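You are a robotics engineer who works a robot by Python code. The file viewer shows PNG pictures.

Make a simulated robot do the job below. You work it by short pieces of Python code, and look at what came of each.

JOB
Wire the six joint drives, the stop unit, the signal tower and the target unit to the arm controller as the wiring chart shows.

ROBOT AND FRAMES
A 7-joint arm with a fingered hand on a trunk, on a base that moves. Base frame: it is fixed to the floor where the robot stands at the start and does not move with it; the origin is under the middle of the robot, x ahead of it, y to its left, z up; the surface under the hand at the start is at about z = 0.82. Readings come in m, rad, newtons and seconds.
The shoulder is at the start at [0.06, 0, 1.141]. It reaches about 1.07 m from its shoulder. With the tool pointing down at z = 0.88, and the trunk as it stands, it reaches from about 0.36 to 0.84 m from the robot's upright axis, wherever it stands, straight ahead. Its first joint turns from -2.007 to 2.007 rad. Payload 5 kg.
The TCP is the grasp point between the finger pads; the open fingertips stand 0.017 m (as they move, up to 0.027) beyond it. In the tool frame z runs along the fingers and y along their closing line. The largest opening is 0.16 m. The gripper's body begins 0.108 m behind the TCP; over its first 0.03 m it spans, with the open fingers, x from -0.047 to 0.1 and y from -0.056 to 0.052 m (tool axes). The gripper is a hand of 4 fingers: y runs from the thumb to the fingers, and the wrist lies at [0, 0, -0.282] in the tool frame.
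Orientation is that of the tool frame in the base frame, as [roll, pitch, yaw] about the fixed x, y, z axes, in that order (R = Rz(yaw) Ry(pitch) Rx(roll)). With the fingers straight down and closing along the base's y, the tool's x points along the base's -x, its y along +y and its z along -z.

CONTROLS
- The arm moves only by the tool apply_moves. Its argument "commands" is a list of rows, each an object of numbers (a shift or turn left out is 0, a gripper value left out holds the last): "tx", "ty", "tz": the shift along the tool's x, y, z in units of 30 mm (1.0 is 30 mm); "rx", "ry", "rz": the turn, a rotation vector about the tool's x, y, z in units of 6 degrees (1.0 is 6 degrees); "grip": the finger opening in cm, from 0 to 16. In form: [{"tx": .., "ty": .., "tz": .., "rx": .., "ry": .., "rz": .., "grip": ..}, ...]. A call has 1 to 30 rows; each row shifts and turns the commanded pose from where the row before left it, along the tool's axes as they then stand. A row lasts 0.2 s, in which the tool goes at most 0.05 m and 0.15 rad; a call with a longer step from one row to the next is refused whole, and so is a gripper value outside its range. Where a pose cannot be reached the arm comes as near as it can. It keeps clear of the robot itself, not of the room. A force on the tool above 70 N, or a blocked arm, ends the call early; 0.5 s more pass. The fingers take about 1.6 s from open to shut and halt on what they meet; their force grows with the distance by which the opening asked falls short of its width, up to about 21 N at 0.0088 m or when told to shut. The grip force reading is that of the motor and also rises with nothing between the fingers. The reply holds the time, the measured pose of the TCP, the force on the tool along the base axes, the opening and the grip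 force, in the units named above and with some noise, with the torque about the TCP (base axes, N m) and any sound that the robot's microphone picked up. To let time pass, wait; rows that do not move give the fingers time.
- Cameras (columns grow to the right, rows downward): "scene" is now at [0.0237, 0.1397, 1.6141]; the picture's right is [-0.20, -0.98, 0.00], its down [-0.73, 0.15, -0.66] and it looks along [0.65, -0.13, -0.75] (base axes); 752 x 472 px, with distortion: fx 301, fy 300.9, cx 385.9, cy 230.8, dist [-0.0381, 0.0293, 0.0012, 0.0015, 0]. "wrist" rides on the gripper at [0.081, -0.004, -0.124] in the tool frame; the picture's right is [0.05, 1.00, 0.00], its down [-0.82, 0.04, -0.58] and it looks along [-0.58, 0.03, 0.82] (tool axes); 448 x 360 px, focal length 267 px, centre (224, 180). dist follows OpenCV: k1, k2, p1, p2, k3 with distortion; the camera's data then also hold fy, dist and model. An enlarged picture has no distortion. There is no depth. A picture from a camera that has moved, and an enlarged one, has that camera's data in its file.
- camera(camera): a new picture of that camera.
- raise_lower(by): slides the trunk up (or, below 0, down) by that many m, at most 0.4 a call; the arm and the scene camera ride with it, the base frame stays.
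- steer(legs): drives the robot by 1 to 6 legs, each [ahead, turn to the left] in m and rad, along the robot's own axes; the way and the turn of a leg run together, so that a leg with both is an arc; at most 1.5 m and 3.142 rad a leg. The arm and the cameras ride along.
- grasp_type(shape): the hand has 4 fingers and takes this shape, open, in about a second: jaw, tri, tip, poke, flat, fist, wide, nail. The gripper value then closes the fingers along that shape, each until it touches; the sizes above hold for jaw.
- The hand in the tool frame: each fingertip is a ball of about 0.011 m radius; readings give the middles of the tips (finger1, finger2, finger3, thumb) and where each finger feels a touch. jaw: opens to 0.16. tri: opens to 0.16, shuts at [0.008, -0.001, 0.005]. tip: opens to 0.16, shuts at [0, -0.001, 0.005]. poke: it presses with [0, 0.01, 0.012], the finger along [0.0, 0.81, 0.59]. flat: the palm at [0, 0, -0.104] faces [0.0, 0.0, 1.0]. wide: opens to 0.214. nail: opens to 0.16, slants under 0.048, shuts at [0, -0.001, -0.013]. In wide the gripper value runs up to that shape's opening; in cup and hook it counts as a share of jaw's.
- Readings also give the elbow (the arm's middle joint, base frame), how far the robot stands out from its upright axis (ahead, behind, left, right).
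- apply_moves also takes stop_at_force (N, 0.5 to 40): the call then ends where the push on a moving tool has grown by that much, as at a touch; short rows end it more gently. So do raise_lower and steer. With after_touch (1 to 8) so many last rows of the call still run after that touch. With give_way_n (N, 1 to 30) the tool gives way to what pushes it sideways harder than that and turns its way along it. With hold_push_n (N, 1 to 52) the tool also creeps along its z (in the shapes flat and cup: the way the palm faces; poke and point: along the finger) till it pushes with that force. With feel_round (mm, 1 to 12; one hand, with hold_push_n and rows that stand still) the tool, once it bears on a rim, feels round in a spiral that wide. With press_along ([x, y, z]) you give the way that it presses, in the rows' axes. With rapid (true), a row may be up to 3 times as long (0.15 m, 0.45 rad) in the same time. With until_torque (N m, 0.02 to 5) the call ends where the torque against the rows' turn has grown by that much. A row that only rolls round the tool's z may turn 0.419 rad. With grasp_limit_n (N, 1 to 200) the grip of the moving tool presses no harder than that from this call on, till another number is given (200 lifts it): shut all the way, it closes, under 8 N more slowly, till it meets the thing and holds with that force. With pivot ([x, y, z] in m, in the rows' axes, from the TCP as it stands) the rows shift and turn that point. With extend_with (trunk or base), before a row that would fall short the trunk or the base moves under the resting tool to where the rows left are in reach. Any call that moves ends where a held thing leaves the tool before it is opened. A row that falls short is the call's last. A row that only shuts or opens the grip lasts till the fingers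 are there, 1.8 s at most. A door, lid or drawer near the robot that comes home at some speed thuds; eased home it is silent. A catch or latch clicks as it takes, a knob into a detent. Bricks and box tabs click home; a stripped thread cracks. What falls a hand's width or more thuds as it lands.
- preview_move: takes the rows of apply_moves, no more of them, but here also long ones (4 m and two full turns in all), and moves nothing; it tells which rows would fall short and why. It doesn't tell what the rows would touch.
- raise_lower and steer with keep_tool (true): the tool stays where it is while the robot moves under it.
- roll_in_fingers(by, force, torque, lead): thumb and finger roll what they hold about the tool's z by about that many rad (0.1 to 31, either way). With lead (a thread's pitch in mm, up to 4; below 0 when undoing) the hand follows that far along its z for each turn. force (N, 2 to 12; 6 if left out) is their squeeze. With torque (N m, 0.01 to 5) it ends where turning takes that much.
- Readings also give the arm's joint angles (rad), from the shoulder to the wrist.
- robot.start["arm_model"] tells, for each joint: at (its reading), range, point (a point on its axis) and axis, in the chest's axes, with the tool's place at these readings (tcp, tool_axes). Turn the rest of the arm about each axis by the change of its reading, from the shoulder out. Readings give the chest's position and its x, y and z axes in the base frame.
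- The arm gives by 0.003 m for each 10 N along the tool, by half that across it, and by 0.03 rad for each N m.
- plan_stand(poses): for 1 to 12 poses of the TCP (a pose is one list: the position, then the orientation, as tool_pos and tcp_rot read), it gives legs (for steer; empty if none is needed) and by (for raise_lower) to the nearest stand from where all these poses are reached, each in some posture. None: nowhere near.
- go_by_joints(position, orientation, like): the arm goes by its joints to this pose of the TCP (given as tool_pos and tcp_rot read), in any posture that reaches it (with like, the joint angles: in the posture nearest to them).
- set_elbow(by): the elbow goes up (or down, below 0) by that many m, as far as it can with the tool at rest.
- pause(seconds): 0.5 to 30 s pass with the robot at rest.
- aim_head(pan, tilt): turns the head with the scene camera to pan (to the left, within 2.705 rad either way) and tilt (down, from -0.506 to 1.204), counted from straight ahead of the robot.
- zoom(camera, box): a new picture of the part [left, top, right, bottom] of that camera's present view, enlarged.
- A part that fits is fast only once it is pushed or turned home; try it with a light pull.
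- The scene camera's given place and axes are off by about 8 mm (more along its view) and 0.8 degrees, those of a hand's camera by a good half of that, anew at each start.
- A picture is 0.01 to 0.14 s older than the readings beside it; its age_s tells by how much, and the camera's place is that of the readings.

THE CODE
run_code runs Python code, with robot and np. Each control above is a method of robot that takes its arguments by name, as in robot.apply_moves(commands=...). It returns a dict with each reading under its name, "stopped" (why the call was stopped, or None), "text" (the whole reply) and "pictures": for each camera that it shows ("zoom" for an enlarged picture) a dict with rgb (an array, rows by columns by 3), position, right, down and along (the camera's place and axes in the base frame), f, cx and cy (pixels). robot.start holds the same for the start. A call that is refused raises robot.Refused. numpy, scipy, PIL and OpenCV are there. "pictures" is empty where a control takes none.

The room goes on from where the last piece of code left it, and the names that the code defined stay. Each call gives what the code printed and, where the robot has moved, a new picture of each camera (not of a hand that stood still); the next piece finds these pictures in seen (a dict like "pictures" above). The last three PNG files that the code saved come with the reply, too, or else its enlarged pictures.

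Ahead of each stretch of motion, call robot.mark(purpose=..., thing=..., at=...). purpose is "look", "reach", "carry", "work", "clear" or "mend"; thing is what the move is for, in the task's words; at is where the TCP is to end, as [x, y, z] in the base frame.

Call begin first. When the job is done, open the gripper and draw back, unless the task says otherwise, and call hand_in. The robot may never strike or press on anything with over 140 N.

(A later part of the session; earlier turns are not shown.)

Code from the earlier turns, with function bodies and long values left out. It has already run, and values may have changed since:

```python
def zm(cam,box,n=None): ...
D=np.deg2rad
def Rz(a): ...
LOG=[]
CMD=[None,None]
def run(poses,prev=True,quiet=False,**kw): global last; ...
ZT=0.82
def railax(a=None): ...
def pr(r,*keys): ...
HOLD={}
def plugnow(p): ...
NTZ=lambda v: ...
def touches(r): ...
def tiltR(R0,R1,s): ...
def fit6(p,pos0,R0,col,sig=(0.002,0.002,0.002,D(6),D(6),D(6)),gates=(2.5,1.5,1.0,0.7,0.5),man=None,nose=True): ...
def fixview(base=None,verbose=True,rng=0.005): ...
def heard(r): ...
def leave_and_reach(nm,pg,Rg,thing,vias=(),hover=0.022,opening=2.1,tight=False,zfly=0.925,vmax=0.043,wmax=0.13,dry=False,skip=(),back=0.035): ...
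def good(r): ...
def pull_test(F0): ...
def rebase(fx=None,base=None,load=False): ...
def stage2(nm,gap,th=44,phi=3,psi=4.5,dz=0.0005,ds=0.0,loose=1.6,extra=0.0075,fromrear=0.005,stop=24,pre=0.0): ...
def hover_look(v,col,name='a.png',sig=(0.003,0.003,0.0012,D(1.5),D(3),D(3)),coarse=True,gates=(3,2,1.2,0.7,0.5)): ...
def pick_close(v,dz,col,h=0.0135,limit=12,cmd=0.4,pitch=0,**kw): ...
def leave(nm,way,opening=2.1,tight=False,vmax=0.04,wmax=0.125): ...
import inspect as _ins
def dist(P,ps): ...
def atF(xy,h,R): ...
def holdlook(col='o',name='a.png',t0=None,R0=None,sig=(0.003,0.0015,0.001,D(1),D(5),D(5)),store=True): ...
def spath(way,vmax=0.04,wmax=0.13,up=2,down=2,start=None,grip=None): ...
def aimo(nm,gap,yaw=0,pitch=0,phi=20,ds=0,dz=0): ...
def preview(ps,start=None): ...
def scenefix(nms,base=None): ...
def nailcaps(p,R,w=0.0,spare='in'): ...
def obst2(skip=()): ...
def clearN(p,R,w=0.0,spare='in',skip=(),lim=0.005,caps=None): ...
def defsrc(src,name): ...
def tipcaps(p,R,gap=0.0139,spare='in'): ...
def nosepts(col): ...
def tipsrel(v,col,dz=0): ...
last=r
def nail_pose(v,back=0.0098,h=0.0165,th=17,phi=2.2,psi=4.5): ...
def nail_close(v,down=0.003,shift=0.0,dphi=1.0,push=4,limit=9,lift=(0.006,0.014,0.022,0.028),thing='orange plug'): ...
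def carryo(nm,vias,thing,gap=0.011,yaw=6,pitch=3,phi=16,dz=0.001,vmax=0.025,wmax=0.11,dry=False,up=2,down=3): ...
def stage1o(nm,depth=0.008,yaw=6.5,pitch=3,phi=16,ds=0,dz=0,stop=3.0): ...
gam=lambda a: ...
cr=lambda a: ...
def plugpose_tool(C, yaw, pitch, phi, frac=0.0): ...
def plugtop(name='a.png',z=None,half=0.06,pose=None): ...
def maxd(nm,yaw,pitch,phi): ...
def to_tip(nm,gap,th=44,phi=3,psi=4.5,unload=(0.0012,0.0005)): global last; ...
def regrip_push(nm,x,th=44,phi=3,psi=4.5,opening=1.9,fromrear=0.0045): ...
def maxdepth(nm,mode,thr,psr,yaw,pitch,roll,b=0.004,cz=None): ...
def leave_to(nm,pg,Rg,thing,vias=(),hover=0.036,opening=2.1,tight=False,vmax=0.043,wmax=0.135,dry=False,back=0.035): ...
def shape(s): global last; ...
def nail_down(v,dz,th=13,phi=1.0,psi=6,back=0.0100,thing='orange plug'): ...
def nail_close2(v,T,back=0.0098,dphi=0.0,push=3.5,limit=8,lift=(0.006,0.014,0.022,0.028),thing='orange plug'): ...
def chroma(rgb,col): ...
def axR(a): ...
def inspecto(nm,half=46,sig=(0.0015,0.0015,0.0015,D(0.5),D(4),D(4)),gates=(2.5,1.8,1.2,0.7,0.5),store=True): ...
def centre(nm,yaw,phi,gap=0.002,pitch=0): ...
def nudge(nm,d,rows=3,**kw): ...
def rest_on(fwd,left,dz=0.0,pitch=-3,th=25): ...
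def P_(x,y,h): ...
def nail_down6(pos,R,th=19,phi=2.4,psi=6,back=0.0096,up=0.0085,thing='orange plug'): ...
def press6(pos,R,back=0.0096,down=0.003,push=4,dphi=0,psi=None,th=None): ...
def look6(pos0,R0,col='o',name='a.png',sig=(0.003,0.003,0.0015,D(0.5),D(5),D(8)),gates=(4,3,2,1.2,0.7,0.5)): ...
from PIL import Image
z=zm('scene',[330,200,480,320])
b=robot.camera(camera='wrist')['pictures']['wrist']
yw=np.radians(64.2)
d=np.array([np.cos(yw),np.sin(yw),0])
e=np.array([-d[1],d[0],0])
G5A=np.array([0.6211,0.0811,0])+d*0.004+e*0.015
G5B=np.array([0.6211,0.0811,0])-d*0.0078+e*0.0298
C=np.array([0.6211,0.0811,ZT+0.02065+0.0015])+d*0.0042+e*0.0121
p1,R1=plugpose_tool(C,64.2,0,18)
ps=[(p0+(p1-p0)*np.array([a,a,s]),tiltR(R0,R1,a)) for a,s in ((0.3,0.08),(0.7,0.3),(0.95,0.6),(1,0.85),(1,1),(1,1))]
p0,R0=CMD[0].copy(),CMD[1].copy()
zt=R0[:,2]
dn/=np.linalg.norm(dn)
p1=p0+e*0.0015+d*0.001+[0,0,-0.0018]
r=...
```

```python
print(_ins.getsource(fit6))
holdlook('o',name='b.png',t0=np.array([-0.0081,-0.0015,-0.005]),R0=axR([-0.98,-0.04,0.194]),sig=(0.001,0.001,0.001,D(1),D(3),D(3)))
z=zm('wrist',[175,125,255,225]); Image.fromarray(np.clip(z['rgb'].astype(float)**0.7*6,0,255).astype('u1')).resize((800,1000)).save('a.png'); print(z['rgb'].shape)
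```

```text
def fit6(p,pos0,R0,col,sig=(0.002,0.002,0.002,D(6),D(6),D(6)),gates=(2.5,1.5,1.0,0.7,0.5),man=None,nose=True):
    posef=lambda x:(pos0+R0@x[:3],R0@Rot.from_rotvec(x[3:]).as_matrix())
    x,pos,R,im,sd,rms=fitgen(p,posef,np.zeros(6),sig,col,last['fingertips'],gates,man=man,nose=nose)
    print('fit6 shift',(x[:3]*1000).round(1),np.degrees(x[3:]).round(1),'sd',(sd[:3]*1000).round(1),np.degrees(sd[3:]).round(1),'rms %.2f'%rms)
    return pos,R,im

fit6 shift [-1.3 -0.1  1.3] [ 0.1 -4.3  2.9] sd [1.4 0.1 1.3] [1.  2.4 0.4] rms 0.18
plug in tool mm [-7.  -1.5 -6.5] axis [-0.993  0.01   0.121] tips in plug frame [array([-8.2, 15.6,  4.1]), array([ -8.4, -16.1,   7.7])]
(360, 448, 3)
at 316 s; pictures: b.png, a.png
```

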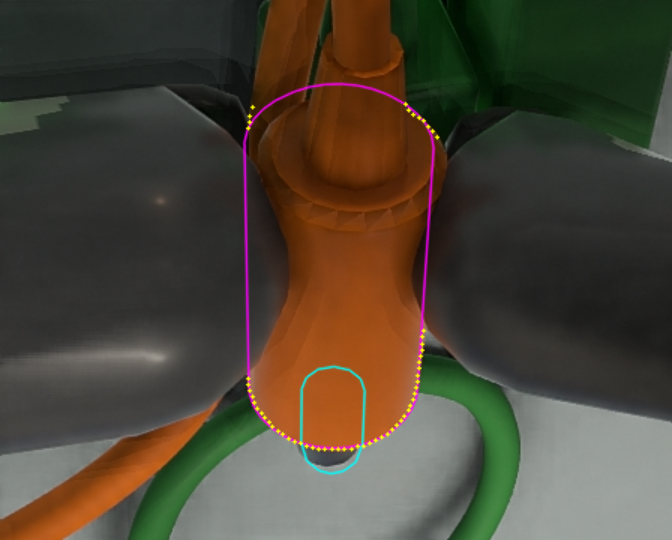

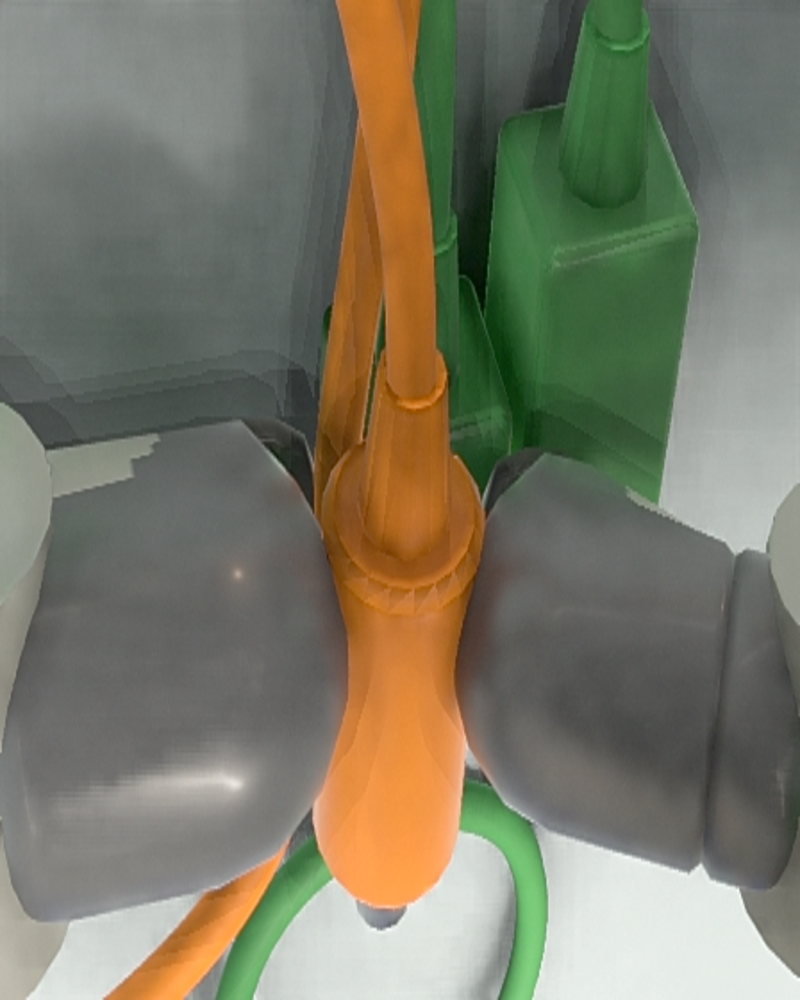

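```python
for r in LOG:
    try:
        if r['clock']>175:
            tc=touches(r); f=r['fingertips']
            if tc[1] or tc[3]:
                g=lambda v:'-' if v is None else '(%.1f %.1f %.1f)'%tuple(np.array(v)*1000)
                print('%.1f'%r['clock'],np.round(r['tool_pos'],3),'w%.1f g%.1f'%(r['gripper_width']*1000,r['grip_force']),'F',np.round(r['contact_force']).astype(int),g(f[1]),g(f[3]),'|',g(tc[1]),g(tc[3]))
    except Exception as ex: pass
```

```text
175.2 [0.515 0.54  1.037] w7.9 g8.9 F [ 1  0 -1] (0.0 12.5 -12.8) (-0.1 -18.7 -15.7) | (0.1 4.5 -10.3) (-0.1 -8.1 -10.4)
178.1 [0.54  0.59  1.198] w7.0 g8.8 F [1 0 1] (0.1 12.0 -13.2) (1.0 -17.7 -13.7) | (-2.0 4.1 -5.3) (0.0 -8.7 -8.3)
180.8 [0.515 0.62  1.328] w6.3 g10.2 F [0 0 0] (0.6 12.3 -11.5) (1.0 -17.7 -13.7) | (-2.1 4.4 -5.7) (0.3 -8.2 -6.6)
190.6 [ 0.722 -0.25   1.29 ] w5.3 g9.4 F [0 0 0] (0.6 12.3 -11.5) (-0.7 -16.9 -14.0) | (-0.4 5.2 -3.6) (0.5 -7.9 -4.6)
195.2 [0.791 0.099 0.864] w5.3 g9.5 F [0 0 0] (0.6 12.3 -11.5) (-0.7 -16.9 -14.0) | (-1.5 5.4 -3.8) (-1.5 -7.3 -5.2)
204.0 [0.78  0.002 0.839] w20.2 g0.0 F [2 0 5] (-0.5 18.6 5.2) (0.1 -23.0 3.1) | (5.8 15.3 17.9) -
210.8 [0.785 0.007 0.821] w22.2 g0.0 F [0 0 3] (0.1 21.1 -11.1) (0.5 -23.3 -14.6) | - (8.1 -22.5 -3.4)
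213.1 [0.785 0.007 0.848] w7.0 g4.1 F [0 0 0] (0.3 12.8 -12.4) (0.1 -18.1 -14.4) | (1.1 3.4 -8.1) (0.4 -8.4 -10.0)
215.5 [0.803 0.105 0.862] w6.5 g4.0 F [ 0 -1  0] (0.0 11.9 -10.8) (0.1 -18.1 -14.4) | (0.7 4.1 -9.7) (-0.6 -9.0 -9.2)
217.7 [0.817 0.108 0.861] w4.3 g8.4 F [ 0  0 -1] (-0.2 11.4 -11.5) (0.1 -18.1 -14.4) | (1.5 4.3 -2.1) (1.5 -9.6 0.0)
220.8 [ 0.704 -0.097  0.852] w4.3 g4.0 F [ 0  0 -1] (-0.5 12.5 -10.8) (-0.3 -17.8 -14.0) | (2.6 5.3 -2.2) (2.7 -9.4 -1.5)
224.1 [ 0.692 -0.135  0.844] w4.3 g4.1 F [ 1 -1  0] (-0.5 12.5 -10.8) (-0.3 -17.8 -14.0) | (-0.1 5.7 -2.7) (1.5 -9.0 -0.8)
225.6 [ 0.676 -0.147  0.836] w4.3 g3.8 F [-1  0 -1] (-0.5 12.5 -10.8) (-0.3 -17.8 -14.0) | (-0.5 5.0 -1.6) (1.2 -9.7 -2.0)
230.8 [ 0.673 -0.142  0.821] w21.3 g0.1 F [ 0 -1  2] (-0.2 21.5 -12.2) (0.2 -23.6 -13.7) | - (8.3 -15.9 -1.9)
233.0 [ 0.673 -0.143  0.849] w6.8 g9.5 F [0 0 0] (-0.1 12.7 -10.6) (0.3 -18.1 -13.8) | (1.0 6.0 -10.5) (1.5 -7.7 -12.0)
236.1 [0.809 0.11  0.858] w7.2 g9.1 F [-1  0 -1] (-0.1 12.7 -10.6) (0.3 -18.1 -13.8) | (0.9 4.5 -10.8) (1.8 -7.6 -11.6)
236.8 [0.814 0.106 0.857] w7.2 g9.7 F [0 0 0] (-0.1 12.7 -10.6) (0.3 -18.1 -13.8) | (1.2 4.6 -11.0) (0.9 -8.1 -12.1)
238.6 [0.819 0.108 0.856] w7.2 g14.6 F [0 1 0] (-0.4 13.1 -12.2) (0.3 -18.1 -13.8) | (-0.1 5.6 -11.4) (1.1 -8.0 -11.5)
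240.3 [0.82  0.11  0.856] w7.1 g21.5 F [-2 -5 -1] (-0.4 13.1 -12.2) (-0.2 -18.6 -14.6) | (0.8 5.1 -11.9) (-0.2 -8.0 -11.5)
242.2 [0.821 0.11  0.857] w7.3 g20.7 F [-3 -4  0] (-0.4 13.1 -12.2) (-0.2 -18.6 -14.6) | (1.1 5.4 -10.8) (0.0 -8.3 -12.0)
248.5 [0.813 0.105 0.868] w23.3 g0.0 F [-1  3  1] (-0.1 15.6 5.1) (0.0 -27.2 3.6) | (-0.6 4.9 4.2) -
249.9 [0.815 0.105 0.87 ] w14.3 g20.7 F [0 3 0] (-0.5 12.1 4.8) (-0.4 -17.7 2.9) | (-0.2 4.5 3.4) (0.2 -8.6 3.4)
251.5 [0.818 0.106 0.87 ] w14.7 g21.0 F [-14  -3   0] (-0.4 13.2 4.4) (0.6 -17.4 2.0) | (-0.4 5.0 4.0) (-0.1 -7.5 2.8)
252.4 [0.818 0.107 0.868] w14.3 g21.0 F [ 5  2 -1] (-0.4 13.2 4.4) (0.6 -17.4 2.0) | (0.2 5.7 4.3) (0.2 -9.2 3.0)
263.3 [ 0.702 -0.155  0.821] w22.6 g0.1 F [-2  0  5] (0.1 21.1 -11.8) (0.1 -23.3 -14.1) | - (8.5 -14.1 -2.3)
265.2 [ 0.703 -0.155  0.847] w5.8 g9.4 F [0 0 0] (0.0 12.7 -11.5) (0.1 -16.7 -13.7) | (-0.9 5.2 -4.5) (-1.1 -8.3 -5.0)
269.7 [ 0.699 -0.155  0.82 ] w23.0 g0.0 F [-1  1  3] (-0.4 21.0 -11.7) (0.6 -23.4 -15.4) | - (7.4 -15.0 -3.5)
271.9 [ 0.701 -0.156  0.846] w7.0 g3.8 F [1 0 0] (-0.2 13.7 -11.3) (0.0 -18.8 -13.2) | (0.9 4.9 -9.3) (0.7 -8.2 -9.1)
276.3 [ 0.884 -0.141  0.864] w6.5 g3.6 F [ 0 -1  0] (-0.2 13.7 -11.3) (0.0 -18.8 -13.2) | (1.0 5.1 -8.4) (-0.5 -7.1 -7.9)
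277.4 [ 0.888 -0.145  0.862] w6.5 g3.3 F [ 0  0 -1] (-0.2 13.7 -11.3) (0.0 -18.8 -13.2) | (1.3 4.5 -8.2) (-1.4 -7.9 -8.2)
277.9 [ 0.89  -0.146  0.86 ] w6.5 g3.6 F [-1 -1  1] (-0.2 13.7 -11.3) (0.0 -18.8 -13.2) | (0.6 4.3 -9.5) (-0.6 -7.2 -7.6)
278.8 [ 0.891 -0.146  0.86 ] w6.0 g3.3 F [-1  0  0] (-0.1 12.3 -12.0) (0.0 -18.8 -13.2) | (0.2 5.5 -2.5) (-1.7 -9.1 -2.1)
283.7 [ 0.568 -0.151  0.838] w4.2 g3.7 F [0 0 0] (0.1 11.1 -11.7) (0.2 -17.4 -13.9) | (-1.5 5.6 -1.8) (-1.2 -8.9 -1.6)
293.6 [ 0.559 -0.145  0.84 ] w18.8 g0.2 F [ 0 -1  3] (-0.3 20.0 5.6) (-0.4 -21.4 4.1) | (6.0 18.2 18.7) (7.5 -23.5 19.3)
298.3 [ 0.555 -0.148  0.833] w37.4 g8.0 F [-15   2  21] (0.0 15.1 -14.9) (0.8 -52.2 -3.1) | (6.0 7.1 -5.8) (8.0 -53.7 11.7)
306.4 [ 0.561 -0.153  0.852] w8.9 g6.8 F [1 0 0] (0.7 14.0 -11.6) (0.8 -17.9 -13.9) | (1.3 6.0 -9.6) (0.5 -8.1 -10.8)
312.4 [0.616 0.076 0.861] w8.9 g6.5 F [1 0 0] (0.7 14.0 -11.6) (0.2 -17.7 -15.1) | (1.4 6.7 -10.2) (-0.5 -8.0 -11.2)
314.3 [0.606 0.086 0.838] w8.9 g6.4 F [1 0 1] (0.7 14.0 -11.6) (0.2 -17.7 -15.1) | (1.6 5.7 -10.3) (0.6 -8.2 -11.0)
315.8 [0.602 0.088 0.832] w9.8 g4.1 F [1 0 7] (0.7 14.0 -11.6) (0.2 -17.7 -15.1) | (0.9 5.4 -10.4) (0.1 -7.1 -11.7)
at 316 s; pictures: none, as the robot has not moved
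```

```python
p0,R0=CMD[0].copy(),CMD[1].copy(); c=p0+R0@np.array([0,-0.0015,-0.008])
ps=[]
for a in (2,4.5):
    Rr=Rz(D(a))@R0; ps.append((c-Rr@np.array([0,-0.0015,-0.008]),Rr))
r=run(ps,quiet=True,prev=False); print(r['contact_force'],r['gripper_width'],touches(r))
p0,R0=CMD[0].copy(),CMD[1].copy()
robot.mark(purpose='carry',thing='orange plug to STOP',at=[float(x) for x in p0+[0,0,0.035]])
r=run([(p0,R0,0.0),(p0,R0)]+[(p0-dn*s+[0,0,z],R0) for s,z in ((0.004,0),(0.008,0.005),(0.008,0.016),(0.008,0.026))],quiet=True,prev=False,grasp_limit_n=200); pr(r)
holdlook('o',name='b.png',t0=np.array([-0.008,-0.0015,-0.0063]),R0=axR([-0.98,-0.06,0.18]),sig=(0.0015,0.001,0.0015,D(1),D(4),D(4)))
```

```text
[0.3, 0.6, 5.4] 0.0098 [None, [0.0011, 0.0056, -0.0105], None, [-0.0001, -0.0069, -0.011]]
clock: 318.5 | tool_pos: [0.6046, 0.0895, 0.8624] | tcp_rot: [2.824, 0.205, -1.95] | contact_force: [-0.2, 0.5, -0.6] | torque: [-0.01, 0.0, -0.01] | gripper_width: 0.0062 | grip_force: 20.6 | fingertips: [[0.0301, 0.103, 0.0019], [0.0002, 0.0133, -0.012], [-0.03, 0.0941, 0.0038], [-0.0003, -0.0159, -0.0146]] | touch: [-, [0.0014, 0.0059, -0.0101], -, [-0.0002, -0.0073, -0.0108]] | joint angles: [0.929, 1.447, 1.463, 1.874, -1.585, 1.587, -2.403] | 
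fit6 shift [-0.7  0.2 -0.6] [-0.   0.9  1.3] sd [1.1 0.1 1.1] [1.  1.5 0.3] rms 0.07
plug in tool mm [-7.3 -1.2 -5.8] axis [-0.98  -0.038  0.197] tips in plug frame [array([-9.1, 14.2,  4.6]), array([ -8. , -15. ,   7.2])]
at 319 s; pictures: scene, wrist, b.png
```

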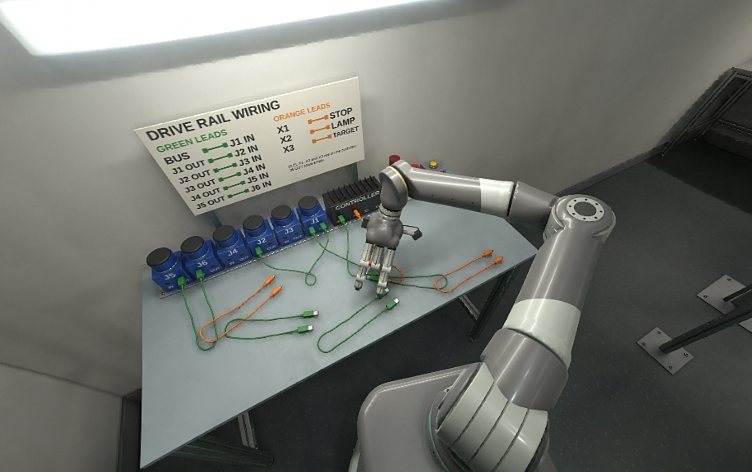

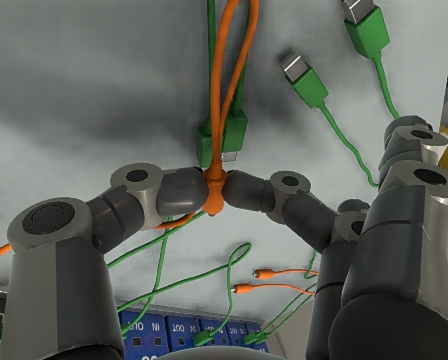

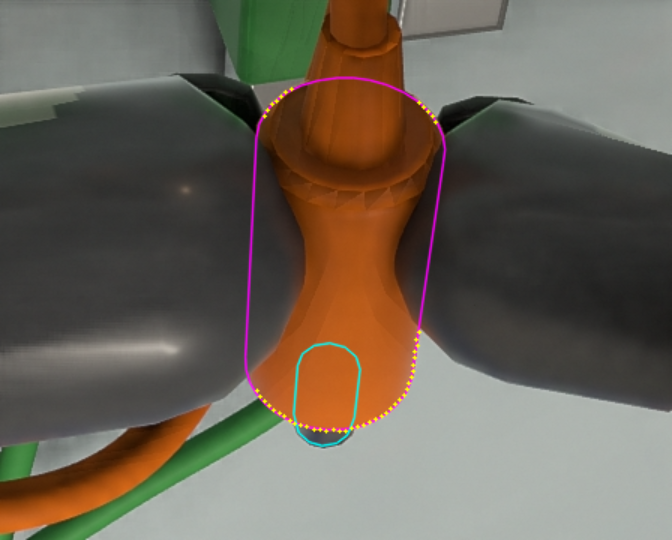

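```python
print([(y,ph,maxd('STOP',y,0,ph)) for y in (5,6.5,8) for ph in (8,12,16)])
r=carryo('STOP',[((0.635,0.0,0.915),0.25),((0.71,-0.12,0.915),0.65),((0.81,-0.165,0.885),0.95)],'orange plug',gap=0.008,yaw=6.5,pitch=0,phi=10,dz=0.001,vmax=0.03)
_=inspecto('STOP')
```

```text
[(5, 8, '0.5f3t7'), (5, 12, '0.5f3t7'), (5, 16, '0.5f3t7'), (6.5, 8, '3.0f3t7'), (6.5, 12, '3.0f3t7'), (6.5, 16, '3.0f3t7'), (8, 8, '5.5f3t7'), (8, 12, '5.0f3t7'), (8, 16, '4.5f3t7')]
18 rows; near {} | at depth 7.5: [('f3', 'unit7', -4.1), ('thumb', 'unit9', 4.1)]
clock: 322.5 | tool_pos: [0.8826, -0.1451, 0.8628] | tcp_rot: [2.967, 0.2, -2.714] | contact_force: [0.8, 0.4, -0.2] | torque: [-0.02, -0.03, 0.0] | gripper_width: 0.0051 | grip_force: 21.8 | fingertips: [[0.0301, 0.0952, 0.0039], [0.0002, 0.0133, -0.012], [-0.03, 0.0941, 0.0038], [-0.0001, -0.016, -0.0137]] | touch: [-, [0.0013, 0.0062, -0.0099], -, [0.0, -0.0066, -0.0106]] | joint angles: [0.705, 1.489, 1.368, 0.841, -1.616, 1.602, -2.412] | 
fix: 8 labels 1 sockets ntz [ 1.92 -3.53  0.88] deg [-0.04 -0.04  0.04] rms [0.11 0.09] sock res [[0.03, -0.0]]
fit6 shift [-0.4 -0.3  0.1] [-0.   0.4  0.3] sd [1.  0.1 0.9] [0.5 1.3 0.3] rms 0.05
ypr [ 7.3 -0.1  9.8] tip-sock n,t,z [-7.11 -3.53  3.61]
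tips in plug frame [array([-8.6, 14.5,  4.4]), array([ -7.7, -14.8,   6.1])] f3 to face -20.79
hold [-6.8 -1.5 -6. ] [-0.979 -0.034  0.203]
at 323 s; pictures: scene, wrist, a.png
```

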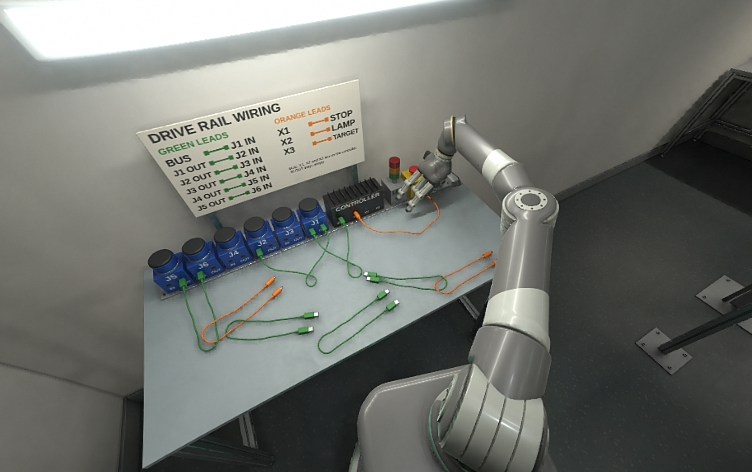

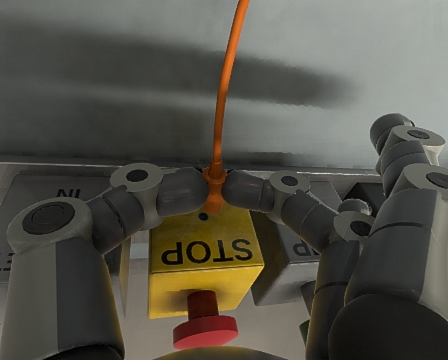

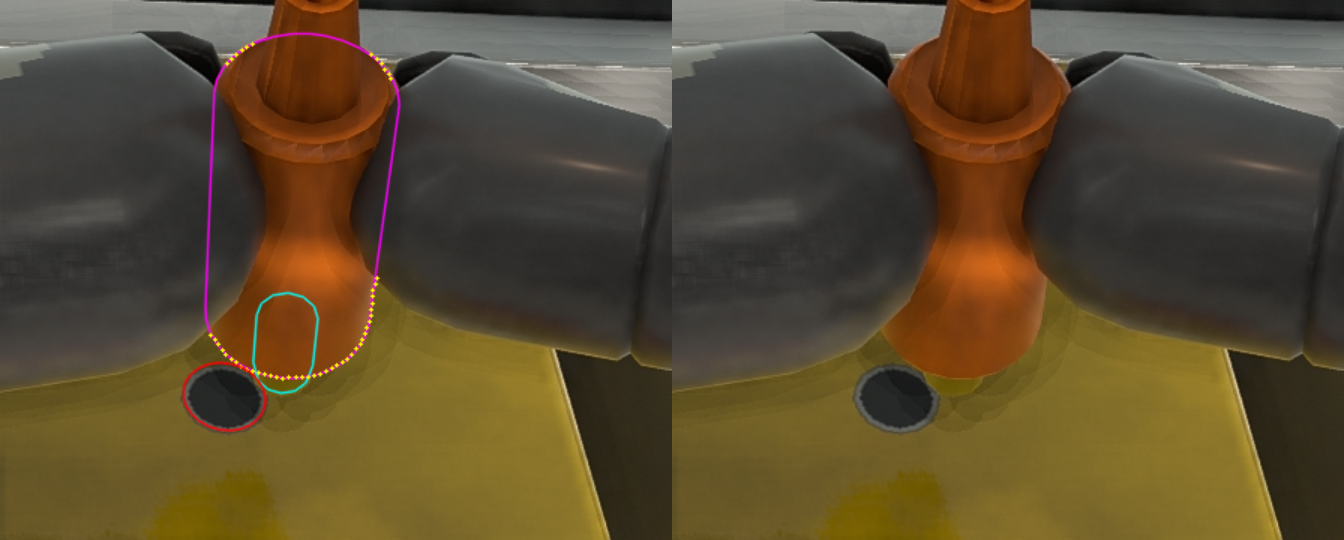

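```python
n,t=railax(); _=centre('STOP',8,10,gap=0.0015)
```

```text
[-0.1, 0.4, 0.6] 20.8 [-0.03, 0.0941, 0.0038]
fix: 7 labels 0 sockets ntz [ 0.27 -3.7   1.56] deg [ 0.03 -0.02  0.05] rms [0.03 0.05] sock res []
fit6 shift [-0.3 -0.   0.3] [-0.   0.4  0.1] sd [1.  0.1 0.9] [0.5 1.3 0.3] rms 0.05
ypr [ 8.  -0.4  9.8] tip-sock n,t,z [-2.37  0.15 -0.27]
tips in plug frame [array([-8.4, 14.6,  4.1]), array([ -7.5, -14.7,   5.8])] f3 to face -16.68
hold [-6.6 -1.5 -6.3] [-0.977 -0.032  0.209]
at 323 s; pictures: scene, wrist, a.png
```

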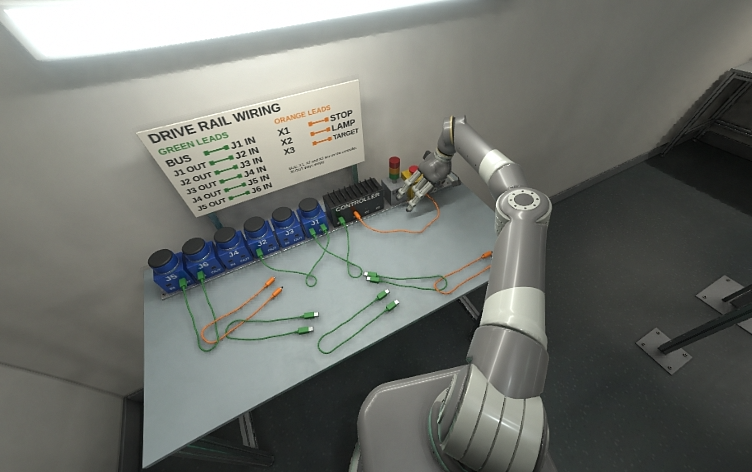

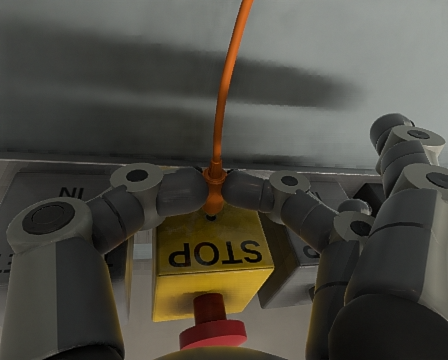

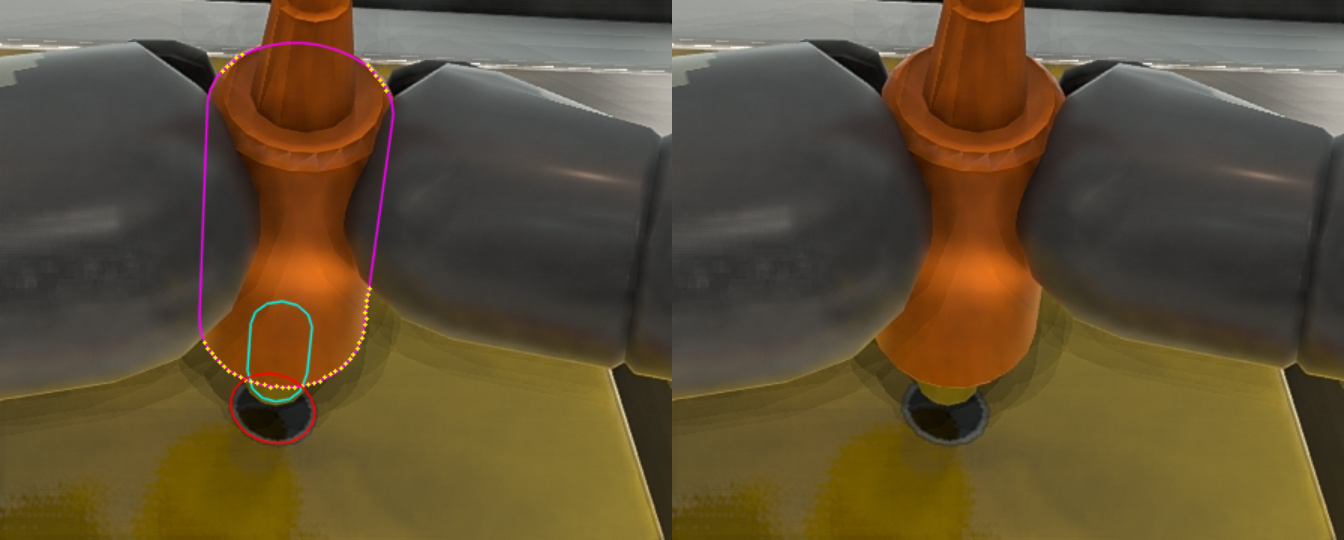

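```python
_=nudge('STOP',(5.0,-0.7,0.2),rows=3)
```

```text
F [-1.9746  0.9544 -0.5   ] 20.7 0.005 None
fix: 0 labels 0 sockets ntz [0. 0. 0.] deg [0. 0. 0.] rms None sock res []
fit6 shift [-0.5  0.1 -0.1] [ 0.  -0.2  0.5] sd [1.1 0.1 1. ] [0.5 1.4 0.3] rms 0.05
ypr [ 8.2 -0.1  9.8] tip-sock n,t,z [ 0.9   5.24 -2.12]
tips in plug frame [array([-7.1, 13.6,  4.8]), array([ -7.1, -14.7,   5.9])] f3 to face -12.57
hold [-6.2 -1.4 -6.4] [-0.978 -0.023  0.206]
at 324 s; pictures: scene, wrist, a.png
```

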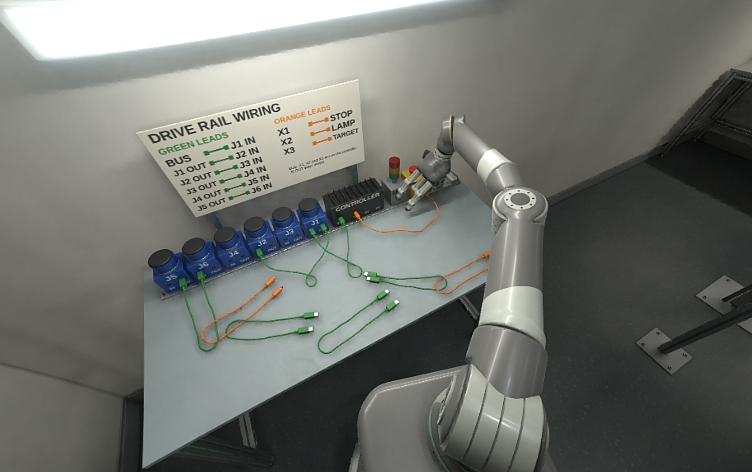

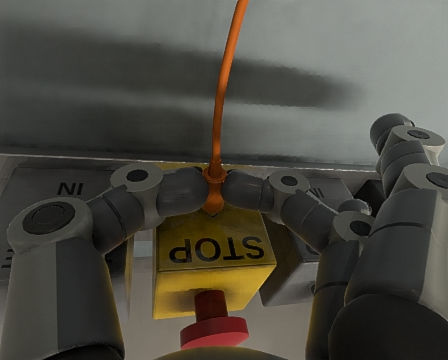

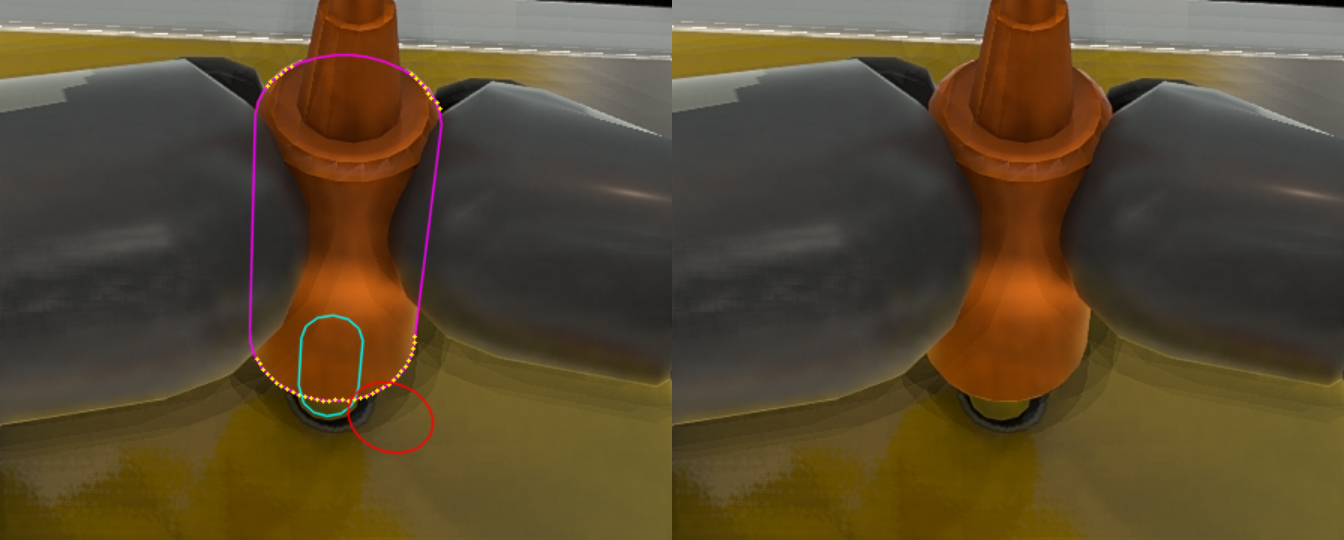

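```python
fx,base,k=fixview()
```

```text
fix: 0 labels 0 sockets ntz [0. 0. 0.] deg [0. 0. 0.] rms None sock res []
at 324 s; pictures: 1535_zoom.png, 1536_zoom.png, 1537_zoom.png
```

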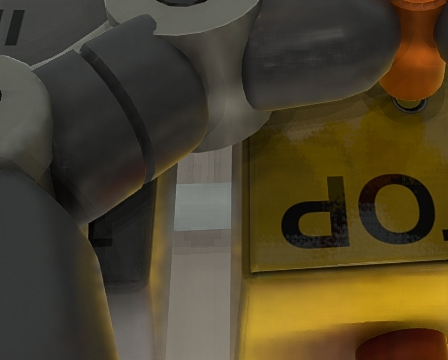

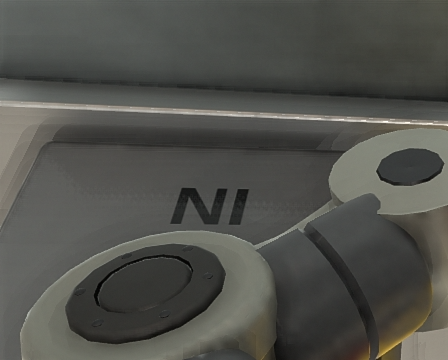

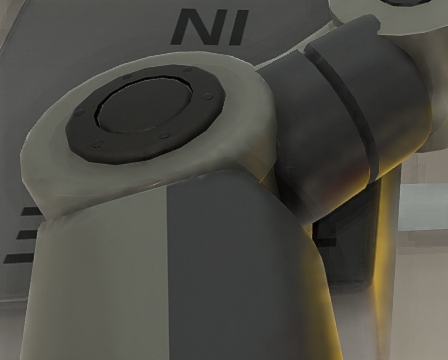

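```python
fixview.__defaults__=(None,True,0.008)
_=inspecto('STOP')
```

```text
fix: 11 labels 0 sockets ntz [ 0.18 -5.05  2.31] deg [-0.03 -0.02  0.09] rms [0.04 0.06] sock res []
fit6 shift [-0.1 -0.   0.1] [0.  0.2 0. ] sd [1.  0.1 0.9] [0.5 1.3 0.3] rms 0.06
ypr [ 8.4 -0.3  9.8] tip-sock n,t,z [0.94 0.06 0.2 ]
tips in plug frame [array([-7. , 13.6,  4.7]), array([ -7. , -14.7,   5.8])] f3 to face -12.58
hold [-6.1 -1.5 -6.5] [-0.978 -0.023  0.209]
at 324 s; pictures: a.png
```

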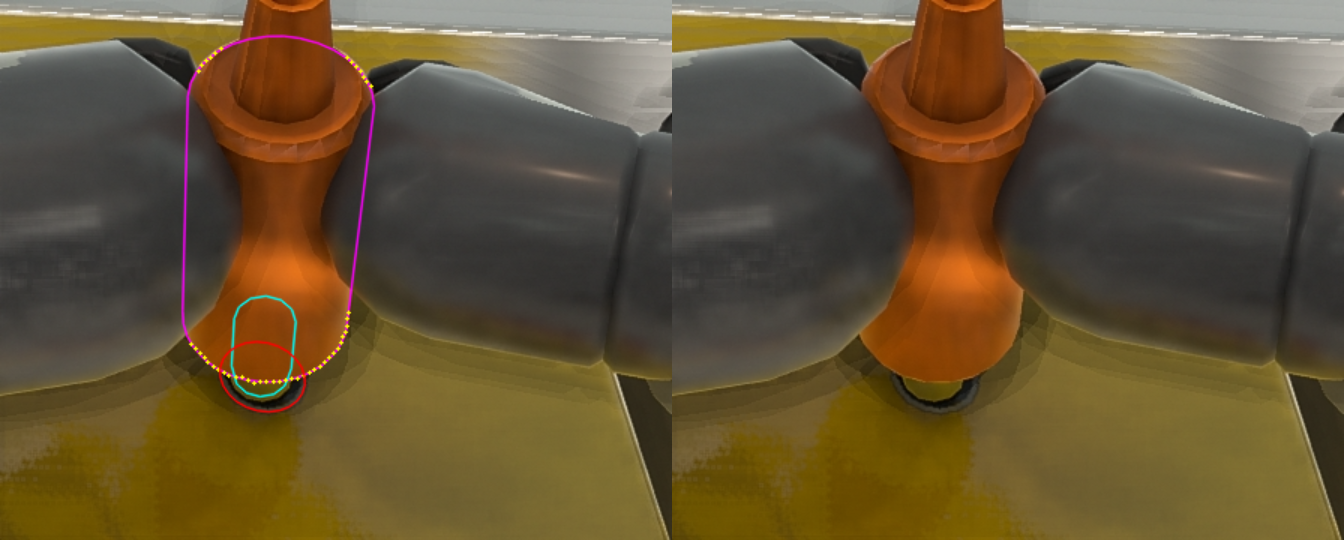

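```python
defsrc('''def nudge(nm,d,rows=3,yaw=0,look=True,**kw):
    p0,R0=CMD[0].copy(),CMD[1].copy(); dd=n*d[0]/1000+t*d[1]/1000+np.array([0,0,d[2]/1000]); PV=np.array([0,-0.0015,-0.010]); c=p0+R0@PV; ps=[]
    for i in range(rows):
        s=(i+1)/rows; s2=s**1.6; Rr=Rz(D(yaw)*s2)@R0; ps.append((c+n*(dd@n)*s+(dd-n*(dd@n))*s2-Rr@PV,Rr))
    r=run(ps+[ps[-1]],quiet=True,prev=False,**kw); print('F',NTZ(np.array(r['contact_force']))/1000,r['grip_force'],r['gripper_width'],r['stopped'],touches(r),heard(r))
    if look: return inspecto(nm)
''','nudge')
_=nudge('STOP',(3.2,-1.2,0.0),rows=4,yaw=1.5)
```

```text
F [-8.0893  2.0816  0.2   ] 21.5 0.005 None [None, [0.0015, 0.0048, -0.0098], None, [-0.0011, -0.0067, -0.0097]] []
fix: 11 labels 0 sockets ntz [ 0.66 -2.86  0.83] deg [0.01 0.   0.06] rms [0.03 0.06] sock res []
fit6 shift [-0.4  0.  -0.1] [ 0.   0.4 -0.1] sd [1.1 0.1 1. ] [0.5 1.4 0.3] rms 0.05
ypr [ 9.8 -0.6  9.8] tip-sock n,t,z [ 2.52 -0.01  0.2 ]
tips in plug frame [array([-6.7, 13.6,  4.8]), array([ -6.7, -14.8,   5.9])] f3 to face -13.07
hold [-5.7 -1.4 -6.4] [-0.976 -0.025  0.216]
at 326 s; pictures: scene, wrist, a.png
```

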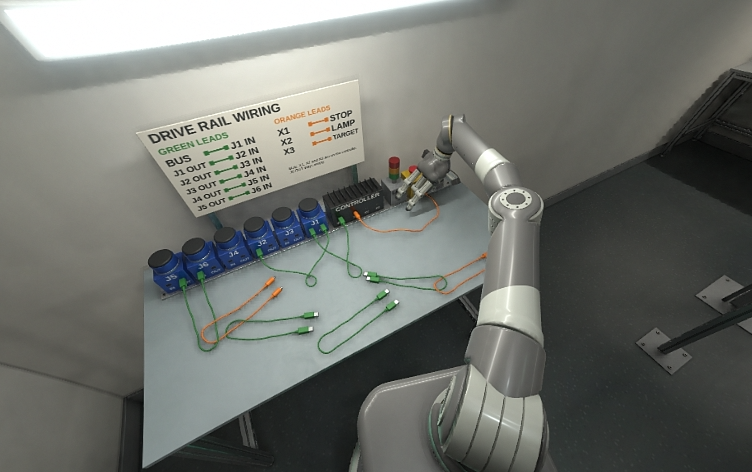

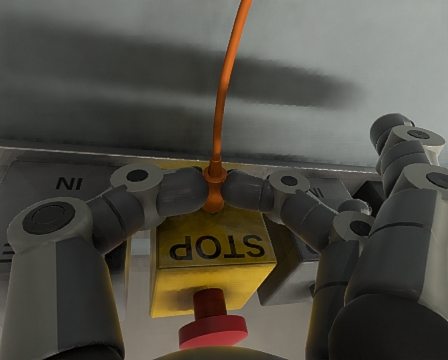

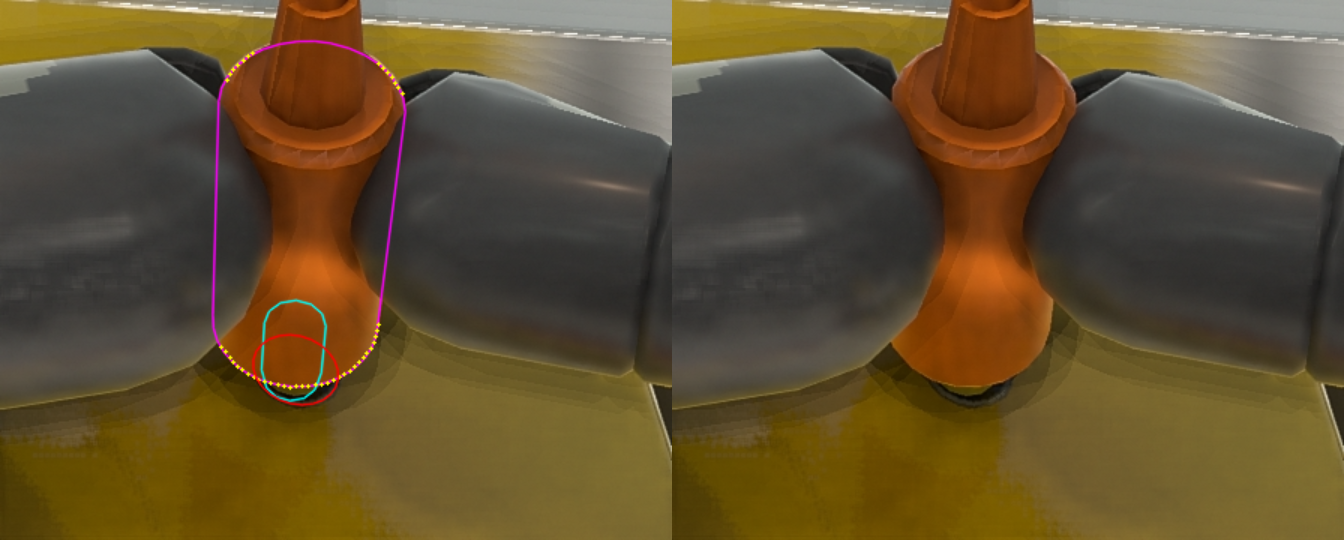

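```python
_=nudge('STOP',(0.6,-3.5,0.0),rows=4)
```

```text
F [-8.853   5.1956 -1.    ] 21.2 0.0047 None [None, [0.0015, 0.005, -0.0103], None, [-0.0026, -0.008, -0.0078]] []
fix: 11 labels 0 sockets ntz [ 0.63 -3.99  0.83] deg [-0.04 -0.01  0.03] rms [0.05 0.05] sock res []
fit6 shift [-0.2 -0.5  0.1] [-0.  -0.  -2.3] sd [1.  0.1 0.9] [0.5 1.3 0.3] rms 0.06
ypr [ 7.4 -1.   9.7] tip-sock n,t,z [2.83 0.02 0.41]
tips in plug frame [array([-7.1, 13.8,  4.7]), array([ -5.5, -15.6,   5.4])] f3 to face -12.51
hold [-5.5 -1.9 -6.6] [-0.974 -0.064  0.215]
at 327 s; pictures: scene, wrist, a.png
```

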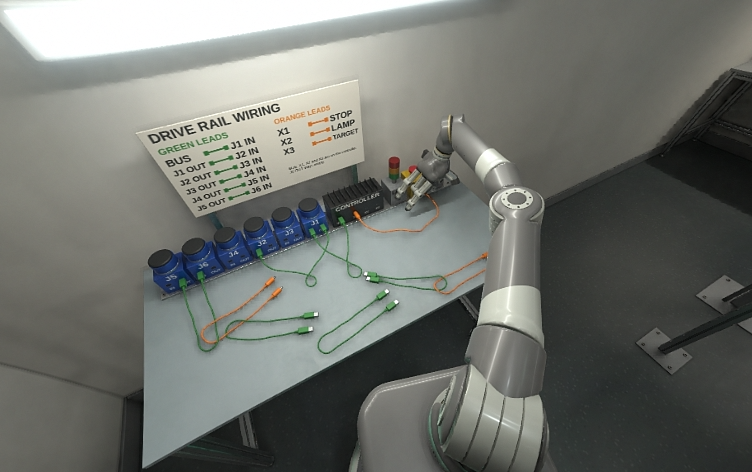

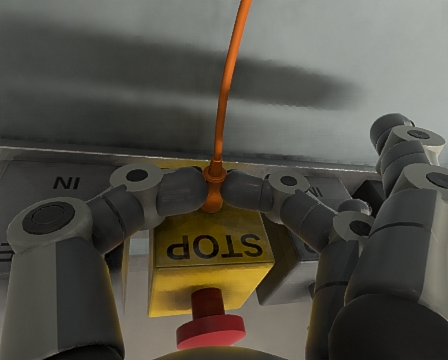

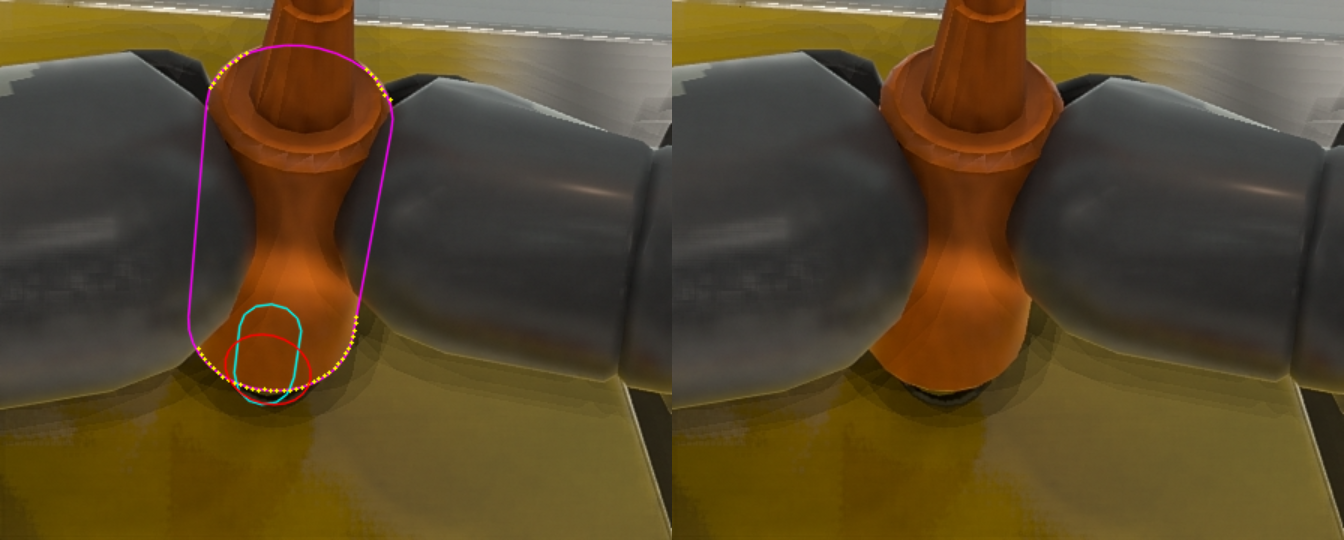

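```python
for r in LOG[-5:]: print(r['clock'],NTZ(np.array(r['contact_force']))/1000,NTZ(np.array(r['torque']))/1000,touches(r),r['fingertips'][2])
for r in LOG:
    if 236<r['clock']<243: print(r['clock'],NTZ(np.array(r['contact_force']))/1000,NTZ(np.array(r['torque']))/1000,np.degrees(r['tcp_rot']).round(1))
```

```text
322.5 [ 0.8829 -0.1431 -0.2   ] [-0.028   0.0227  0.    ] [None, [0.0013, 0.0062, -0.0099], None, [0.0, -0.0066, -0.0106]] [-0.03, 0.0941, 0.0038]
323.5 [ 0.0239 -0.4116  0.6   ] [ 0.0125 -0.0066 -0.01  ] [None, [0.001, 0.006, -0.0097], None, [-0.0002, -0.007, -0.0109]] [-0.03, 0.0941, 0.0038]
324.3 [-1.9746  0.9544 -0.5   ] [0.0227 0.028  0.01  ] [None, [0.0011, 0.0052, -0.0089], None, [0.0, -0.0069, -0.0106]] [-0.03, 0.0941, 0.0038]
325.5 [-8.0893  2.0816  0.2   ] [-0.0269  0.0859 -0.03  ] [None, [0.0015, 0.0048, -0.0098], None, [-0.0011, -0.0067, -0.0097]] [-0.03, 0.0941, 0.0038]
326.6 [-8.853   5.1956 -1.    ] [ 0.0298  0.0722 -0.14  ] [None, [0.0015, 0.005, -0.0103], None, [-0.0026, -0.008, -0.0078]] [-0.03, 0.0941, 0.0038]
236.1 [-0.7934 -0.1432 -1.2   ] [ 0.0251 -0.0131 -0.01  ] [ 165.9   26.5 -160.8]
236.8 [0.167  0.4713 0.4   ] [ 0.0185 -0.0256  0.02  ] [ 166.    25.9 -160.8]
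238.6 [ 0.1134 -0.698   0.5   ] [-0.0316  0.0006  0.03  ] [ 166.    25.9 -160.7]
240.3 [-3.4363  3.955  -0.8   ] [ 0.0453  0.0561 -0.08  ] [ 166.3   25.7 -157.8]
242.2 [-3.5556  2.6605  0.    ] [ 0.0418  0.034  -0.09  ] [ 166.1   25.8 -158.4]
at 327 s; pictures: none, as the robot has not moved
```

```python
_=nudge('STOP',(0.5,-2.0,-0.3),rows=4,grasp_limit_n=14); print(NTZ(np.array(last['torque']))/1000,last['fingertips'][2])
```

```text
F [-7.8687  5.3985 -0.1   ] 14.5 0.0047 None [None, [0.0014, 0.0054, -0.0094], None, [-0.0015, -0.0077, -0.0081]] []
fix: 11 labels 0 sockets ntz [ 1.04 -4.3   0.34] deg [-0.03 -0.01  0.06] rms [0.04 0.04] sock res []
fit6 shift [-0.3 -0.5  0. ] [-0.  -2.2 -3.2] sd [1.  0.1 0.9] [0.5 1.4 0.3] rms 0.06
ypr [3.8 0.6 9.7] tip-sock n,t,z [3.33 0.2  0.58]
tips in plug frame [array([-7.4, 13.9,  4.9]), array([ -4.2, -15.3,   5.6])] f3 to face -11.86
hold [-5.2 -2.4 -6.7] [-0.977 -0.12   0.176]
[ 0.0358  0.0531 -0.18  ] [-0.03, 0.0941, 0.0038]
at 328 s; pictures: scene, wrist, a.png
```

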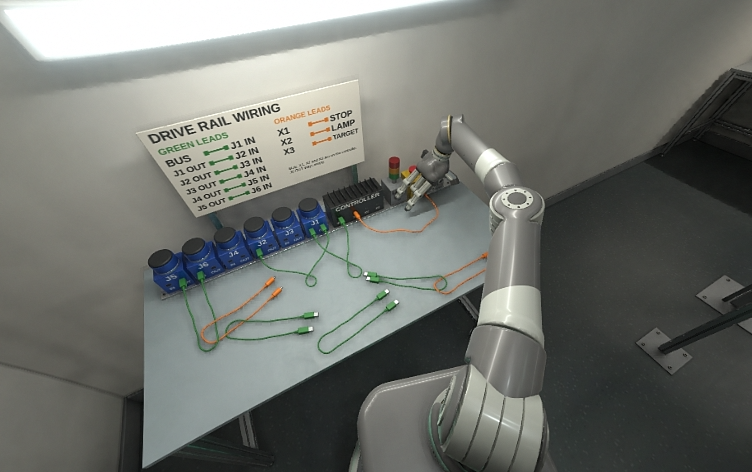

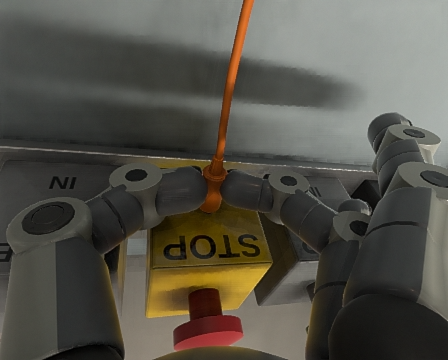

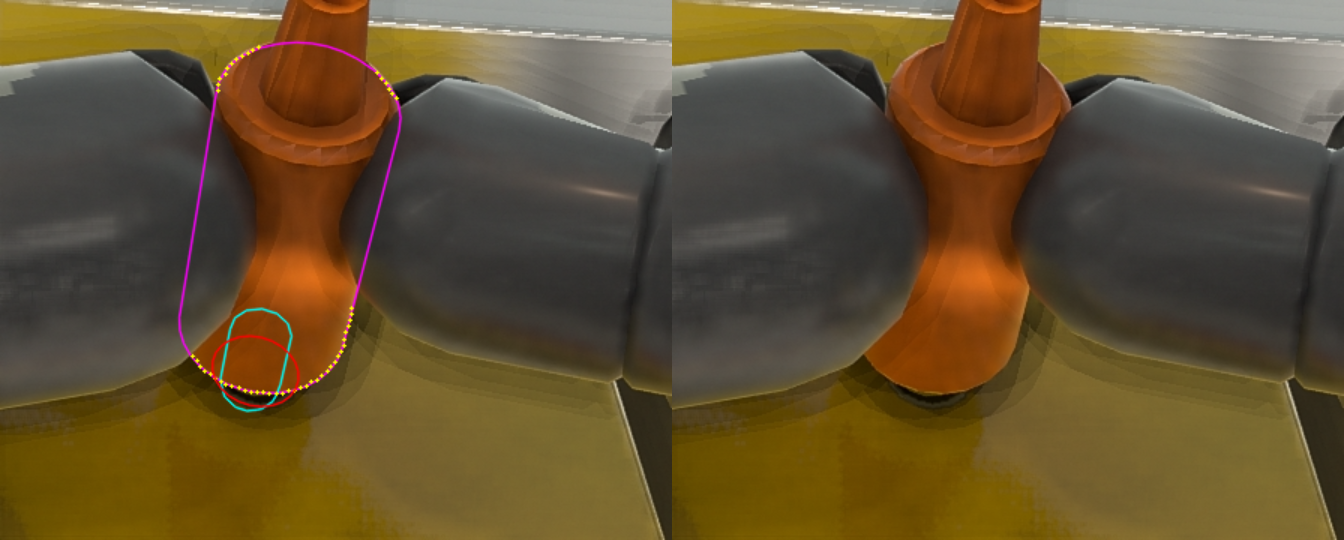

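```python
_=nudge('STOP',(2.0,0.0,-0.2),rows=3,yaw=0.6); print(NTZ(np.array(last['torque']))/1000,last['fingertips'][2])
```

```text
F [-9.9924  5.1538 -1.5   ] 14.1 0.0047 None [None, [0.0018, 0.0046, -0.0087], None, [-0.0033, -0.0082, -0.007]] []
fix: 11 labels 0 sockets ntz [-0.41 -3.95  2.69] deg [ 0.01 -0.   -0.03] rms [0.05 0.06] sock res []
fit6 shift [-0.5 -0.   0. ] [-0.  -1.3 -0.8] sd [0.9 0.1 0.9] [0.5 1.4 0.3] rms 0.06
ypr [3.2 1.8 9.7] tip-sock n,t,z [3.9  0.23 0.67]
tips in plug frame [array([-7. , 13.9,  5.1]), array([ -3.4, -15.3,   5.7])] f3 to face -11.54
hold [-4.8 -2.4 -6.8] [-0.979 -0.134  0.154]
[ 0.0358  0.0531 -0.16  ] [-0.03, 0.0941, 0.0038]
at 329 s; pictures: scene, wrist, a.png
```

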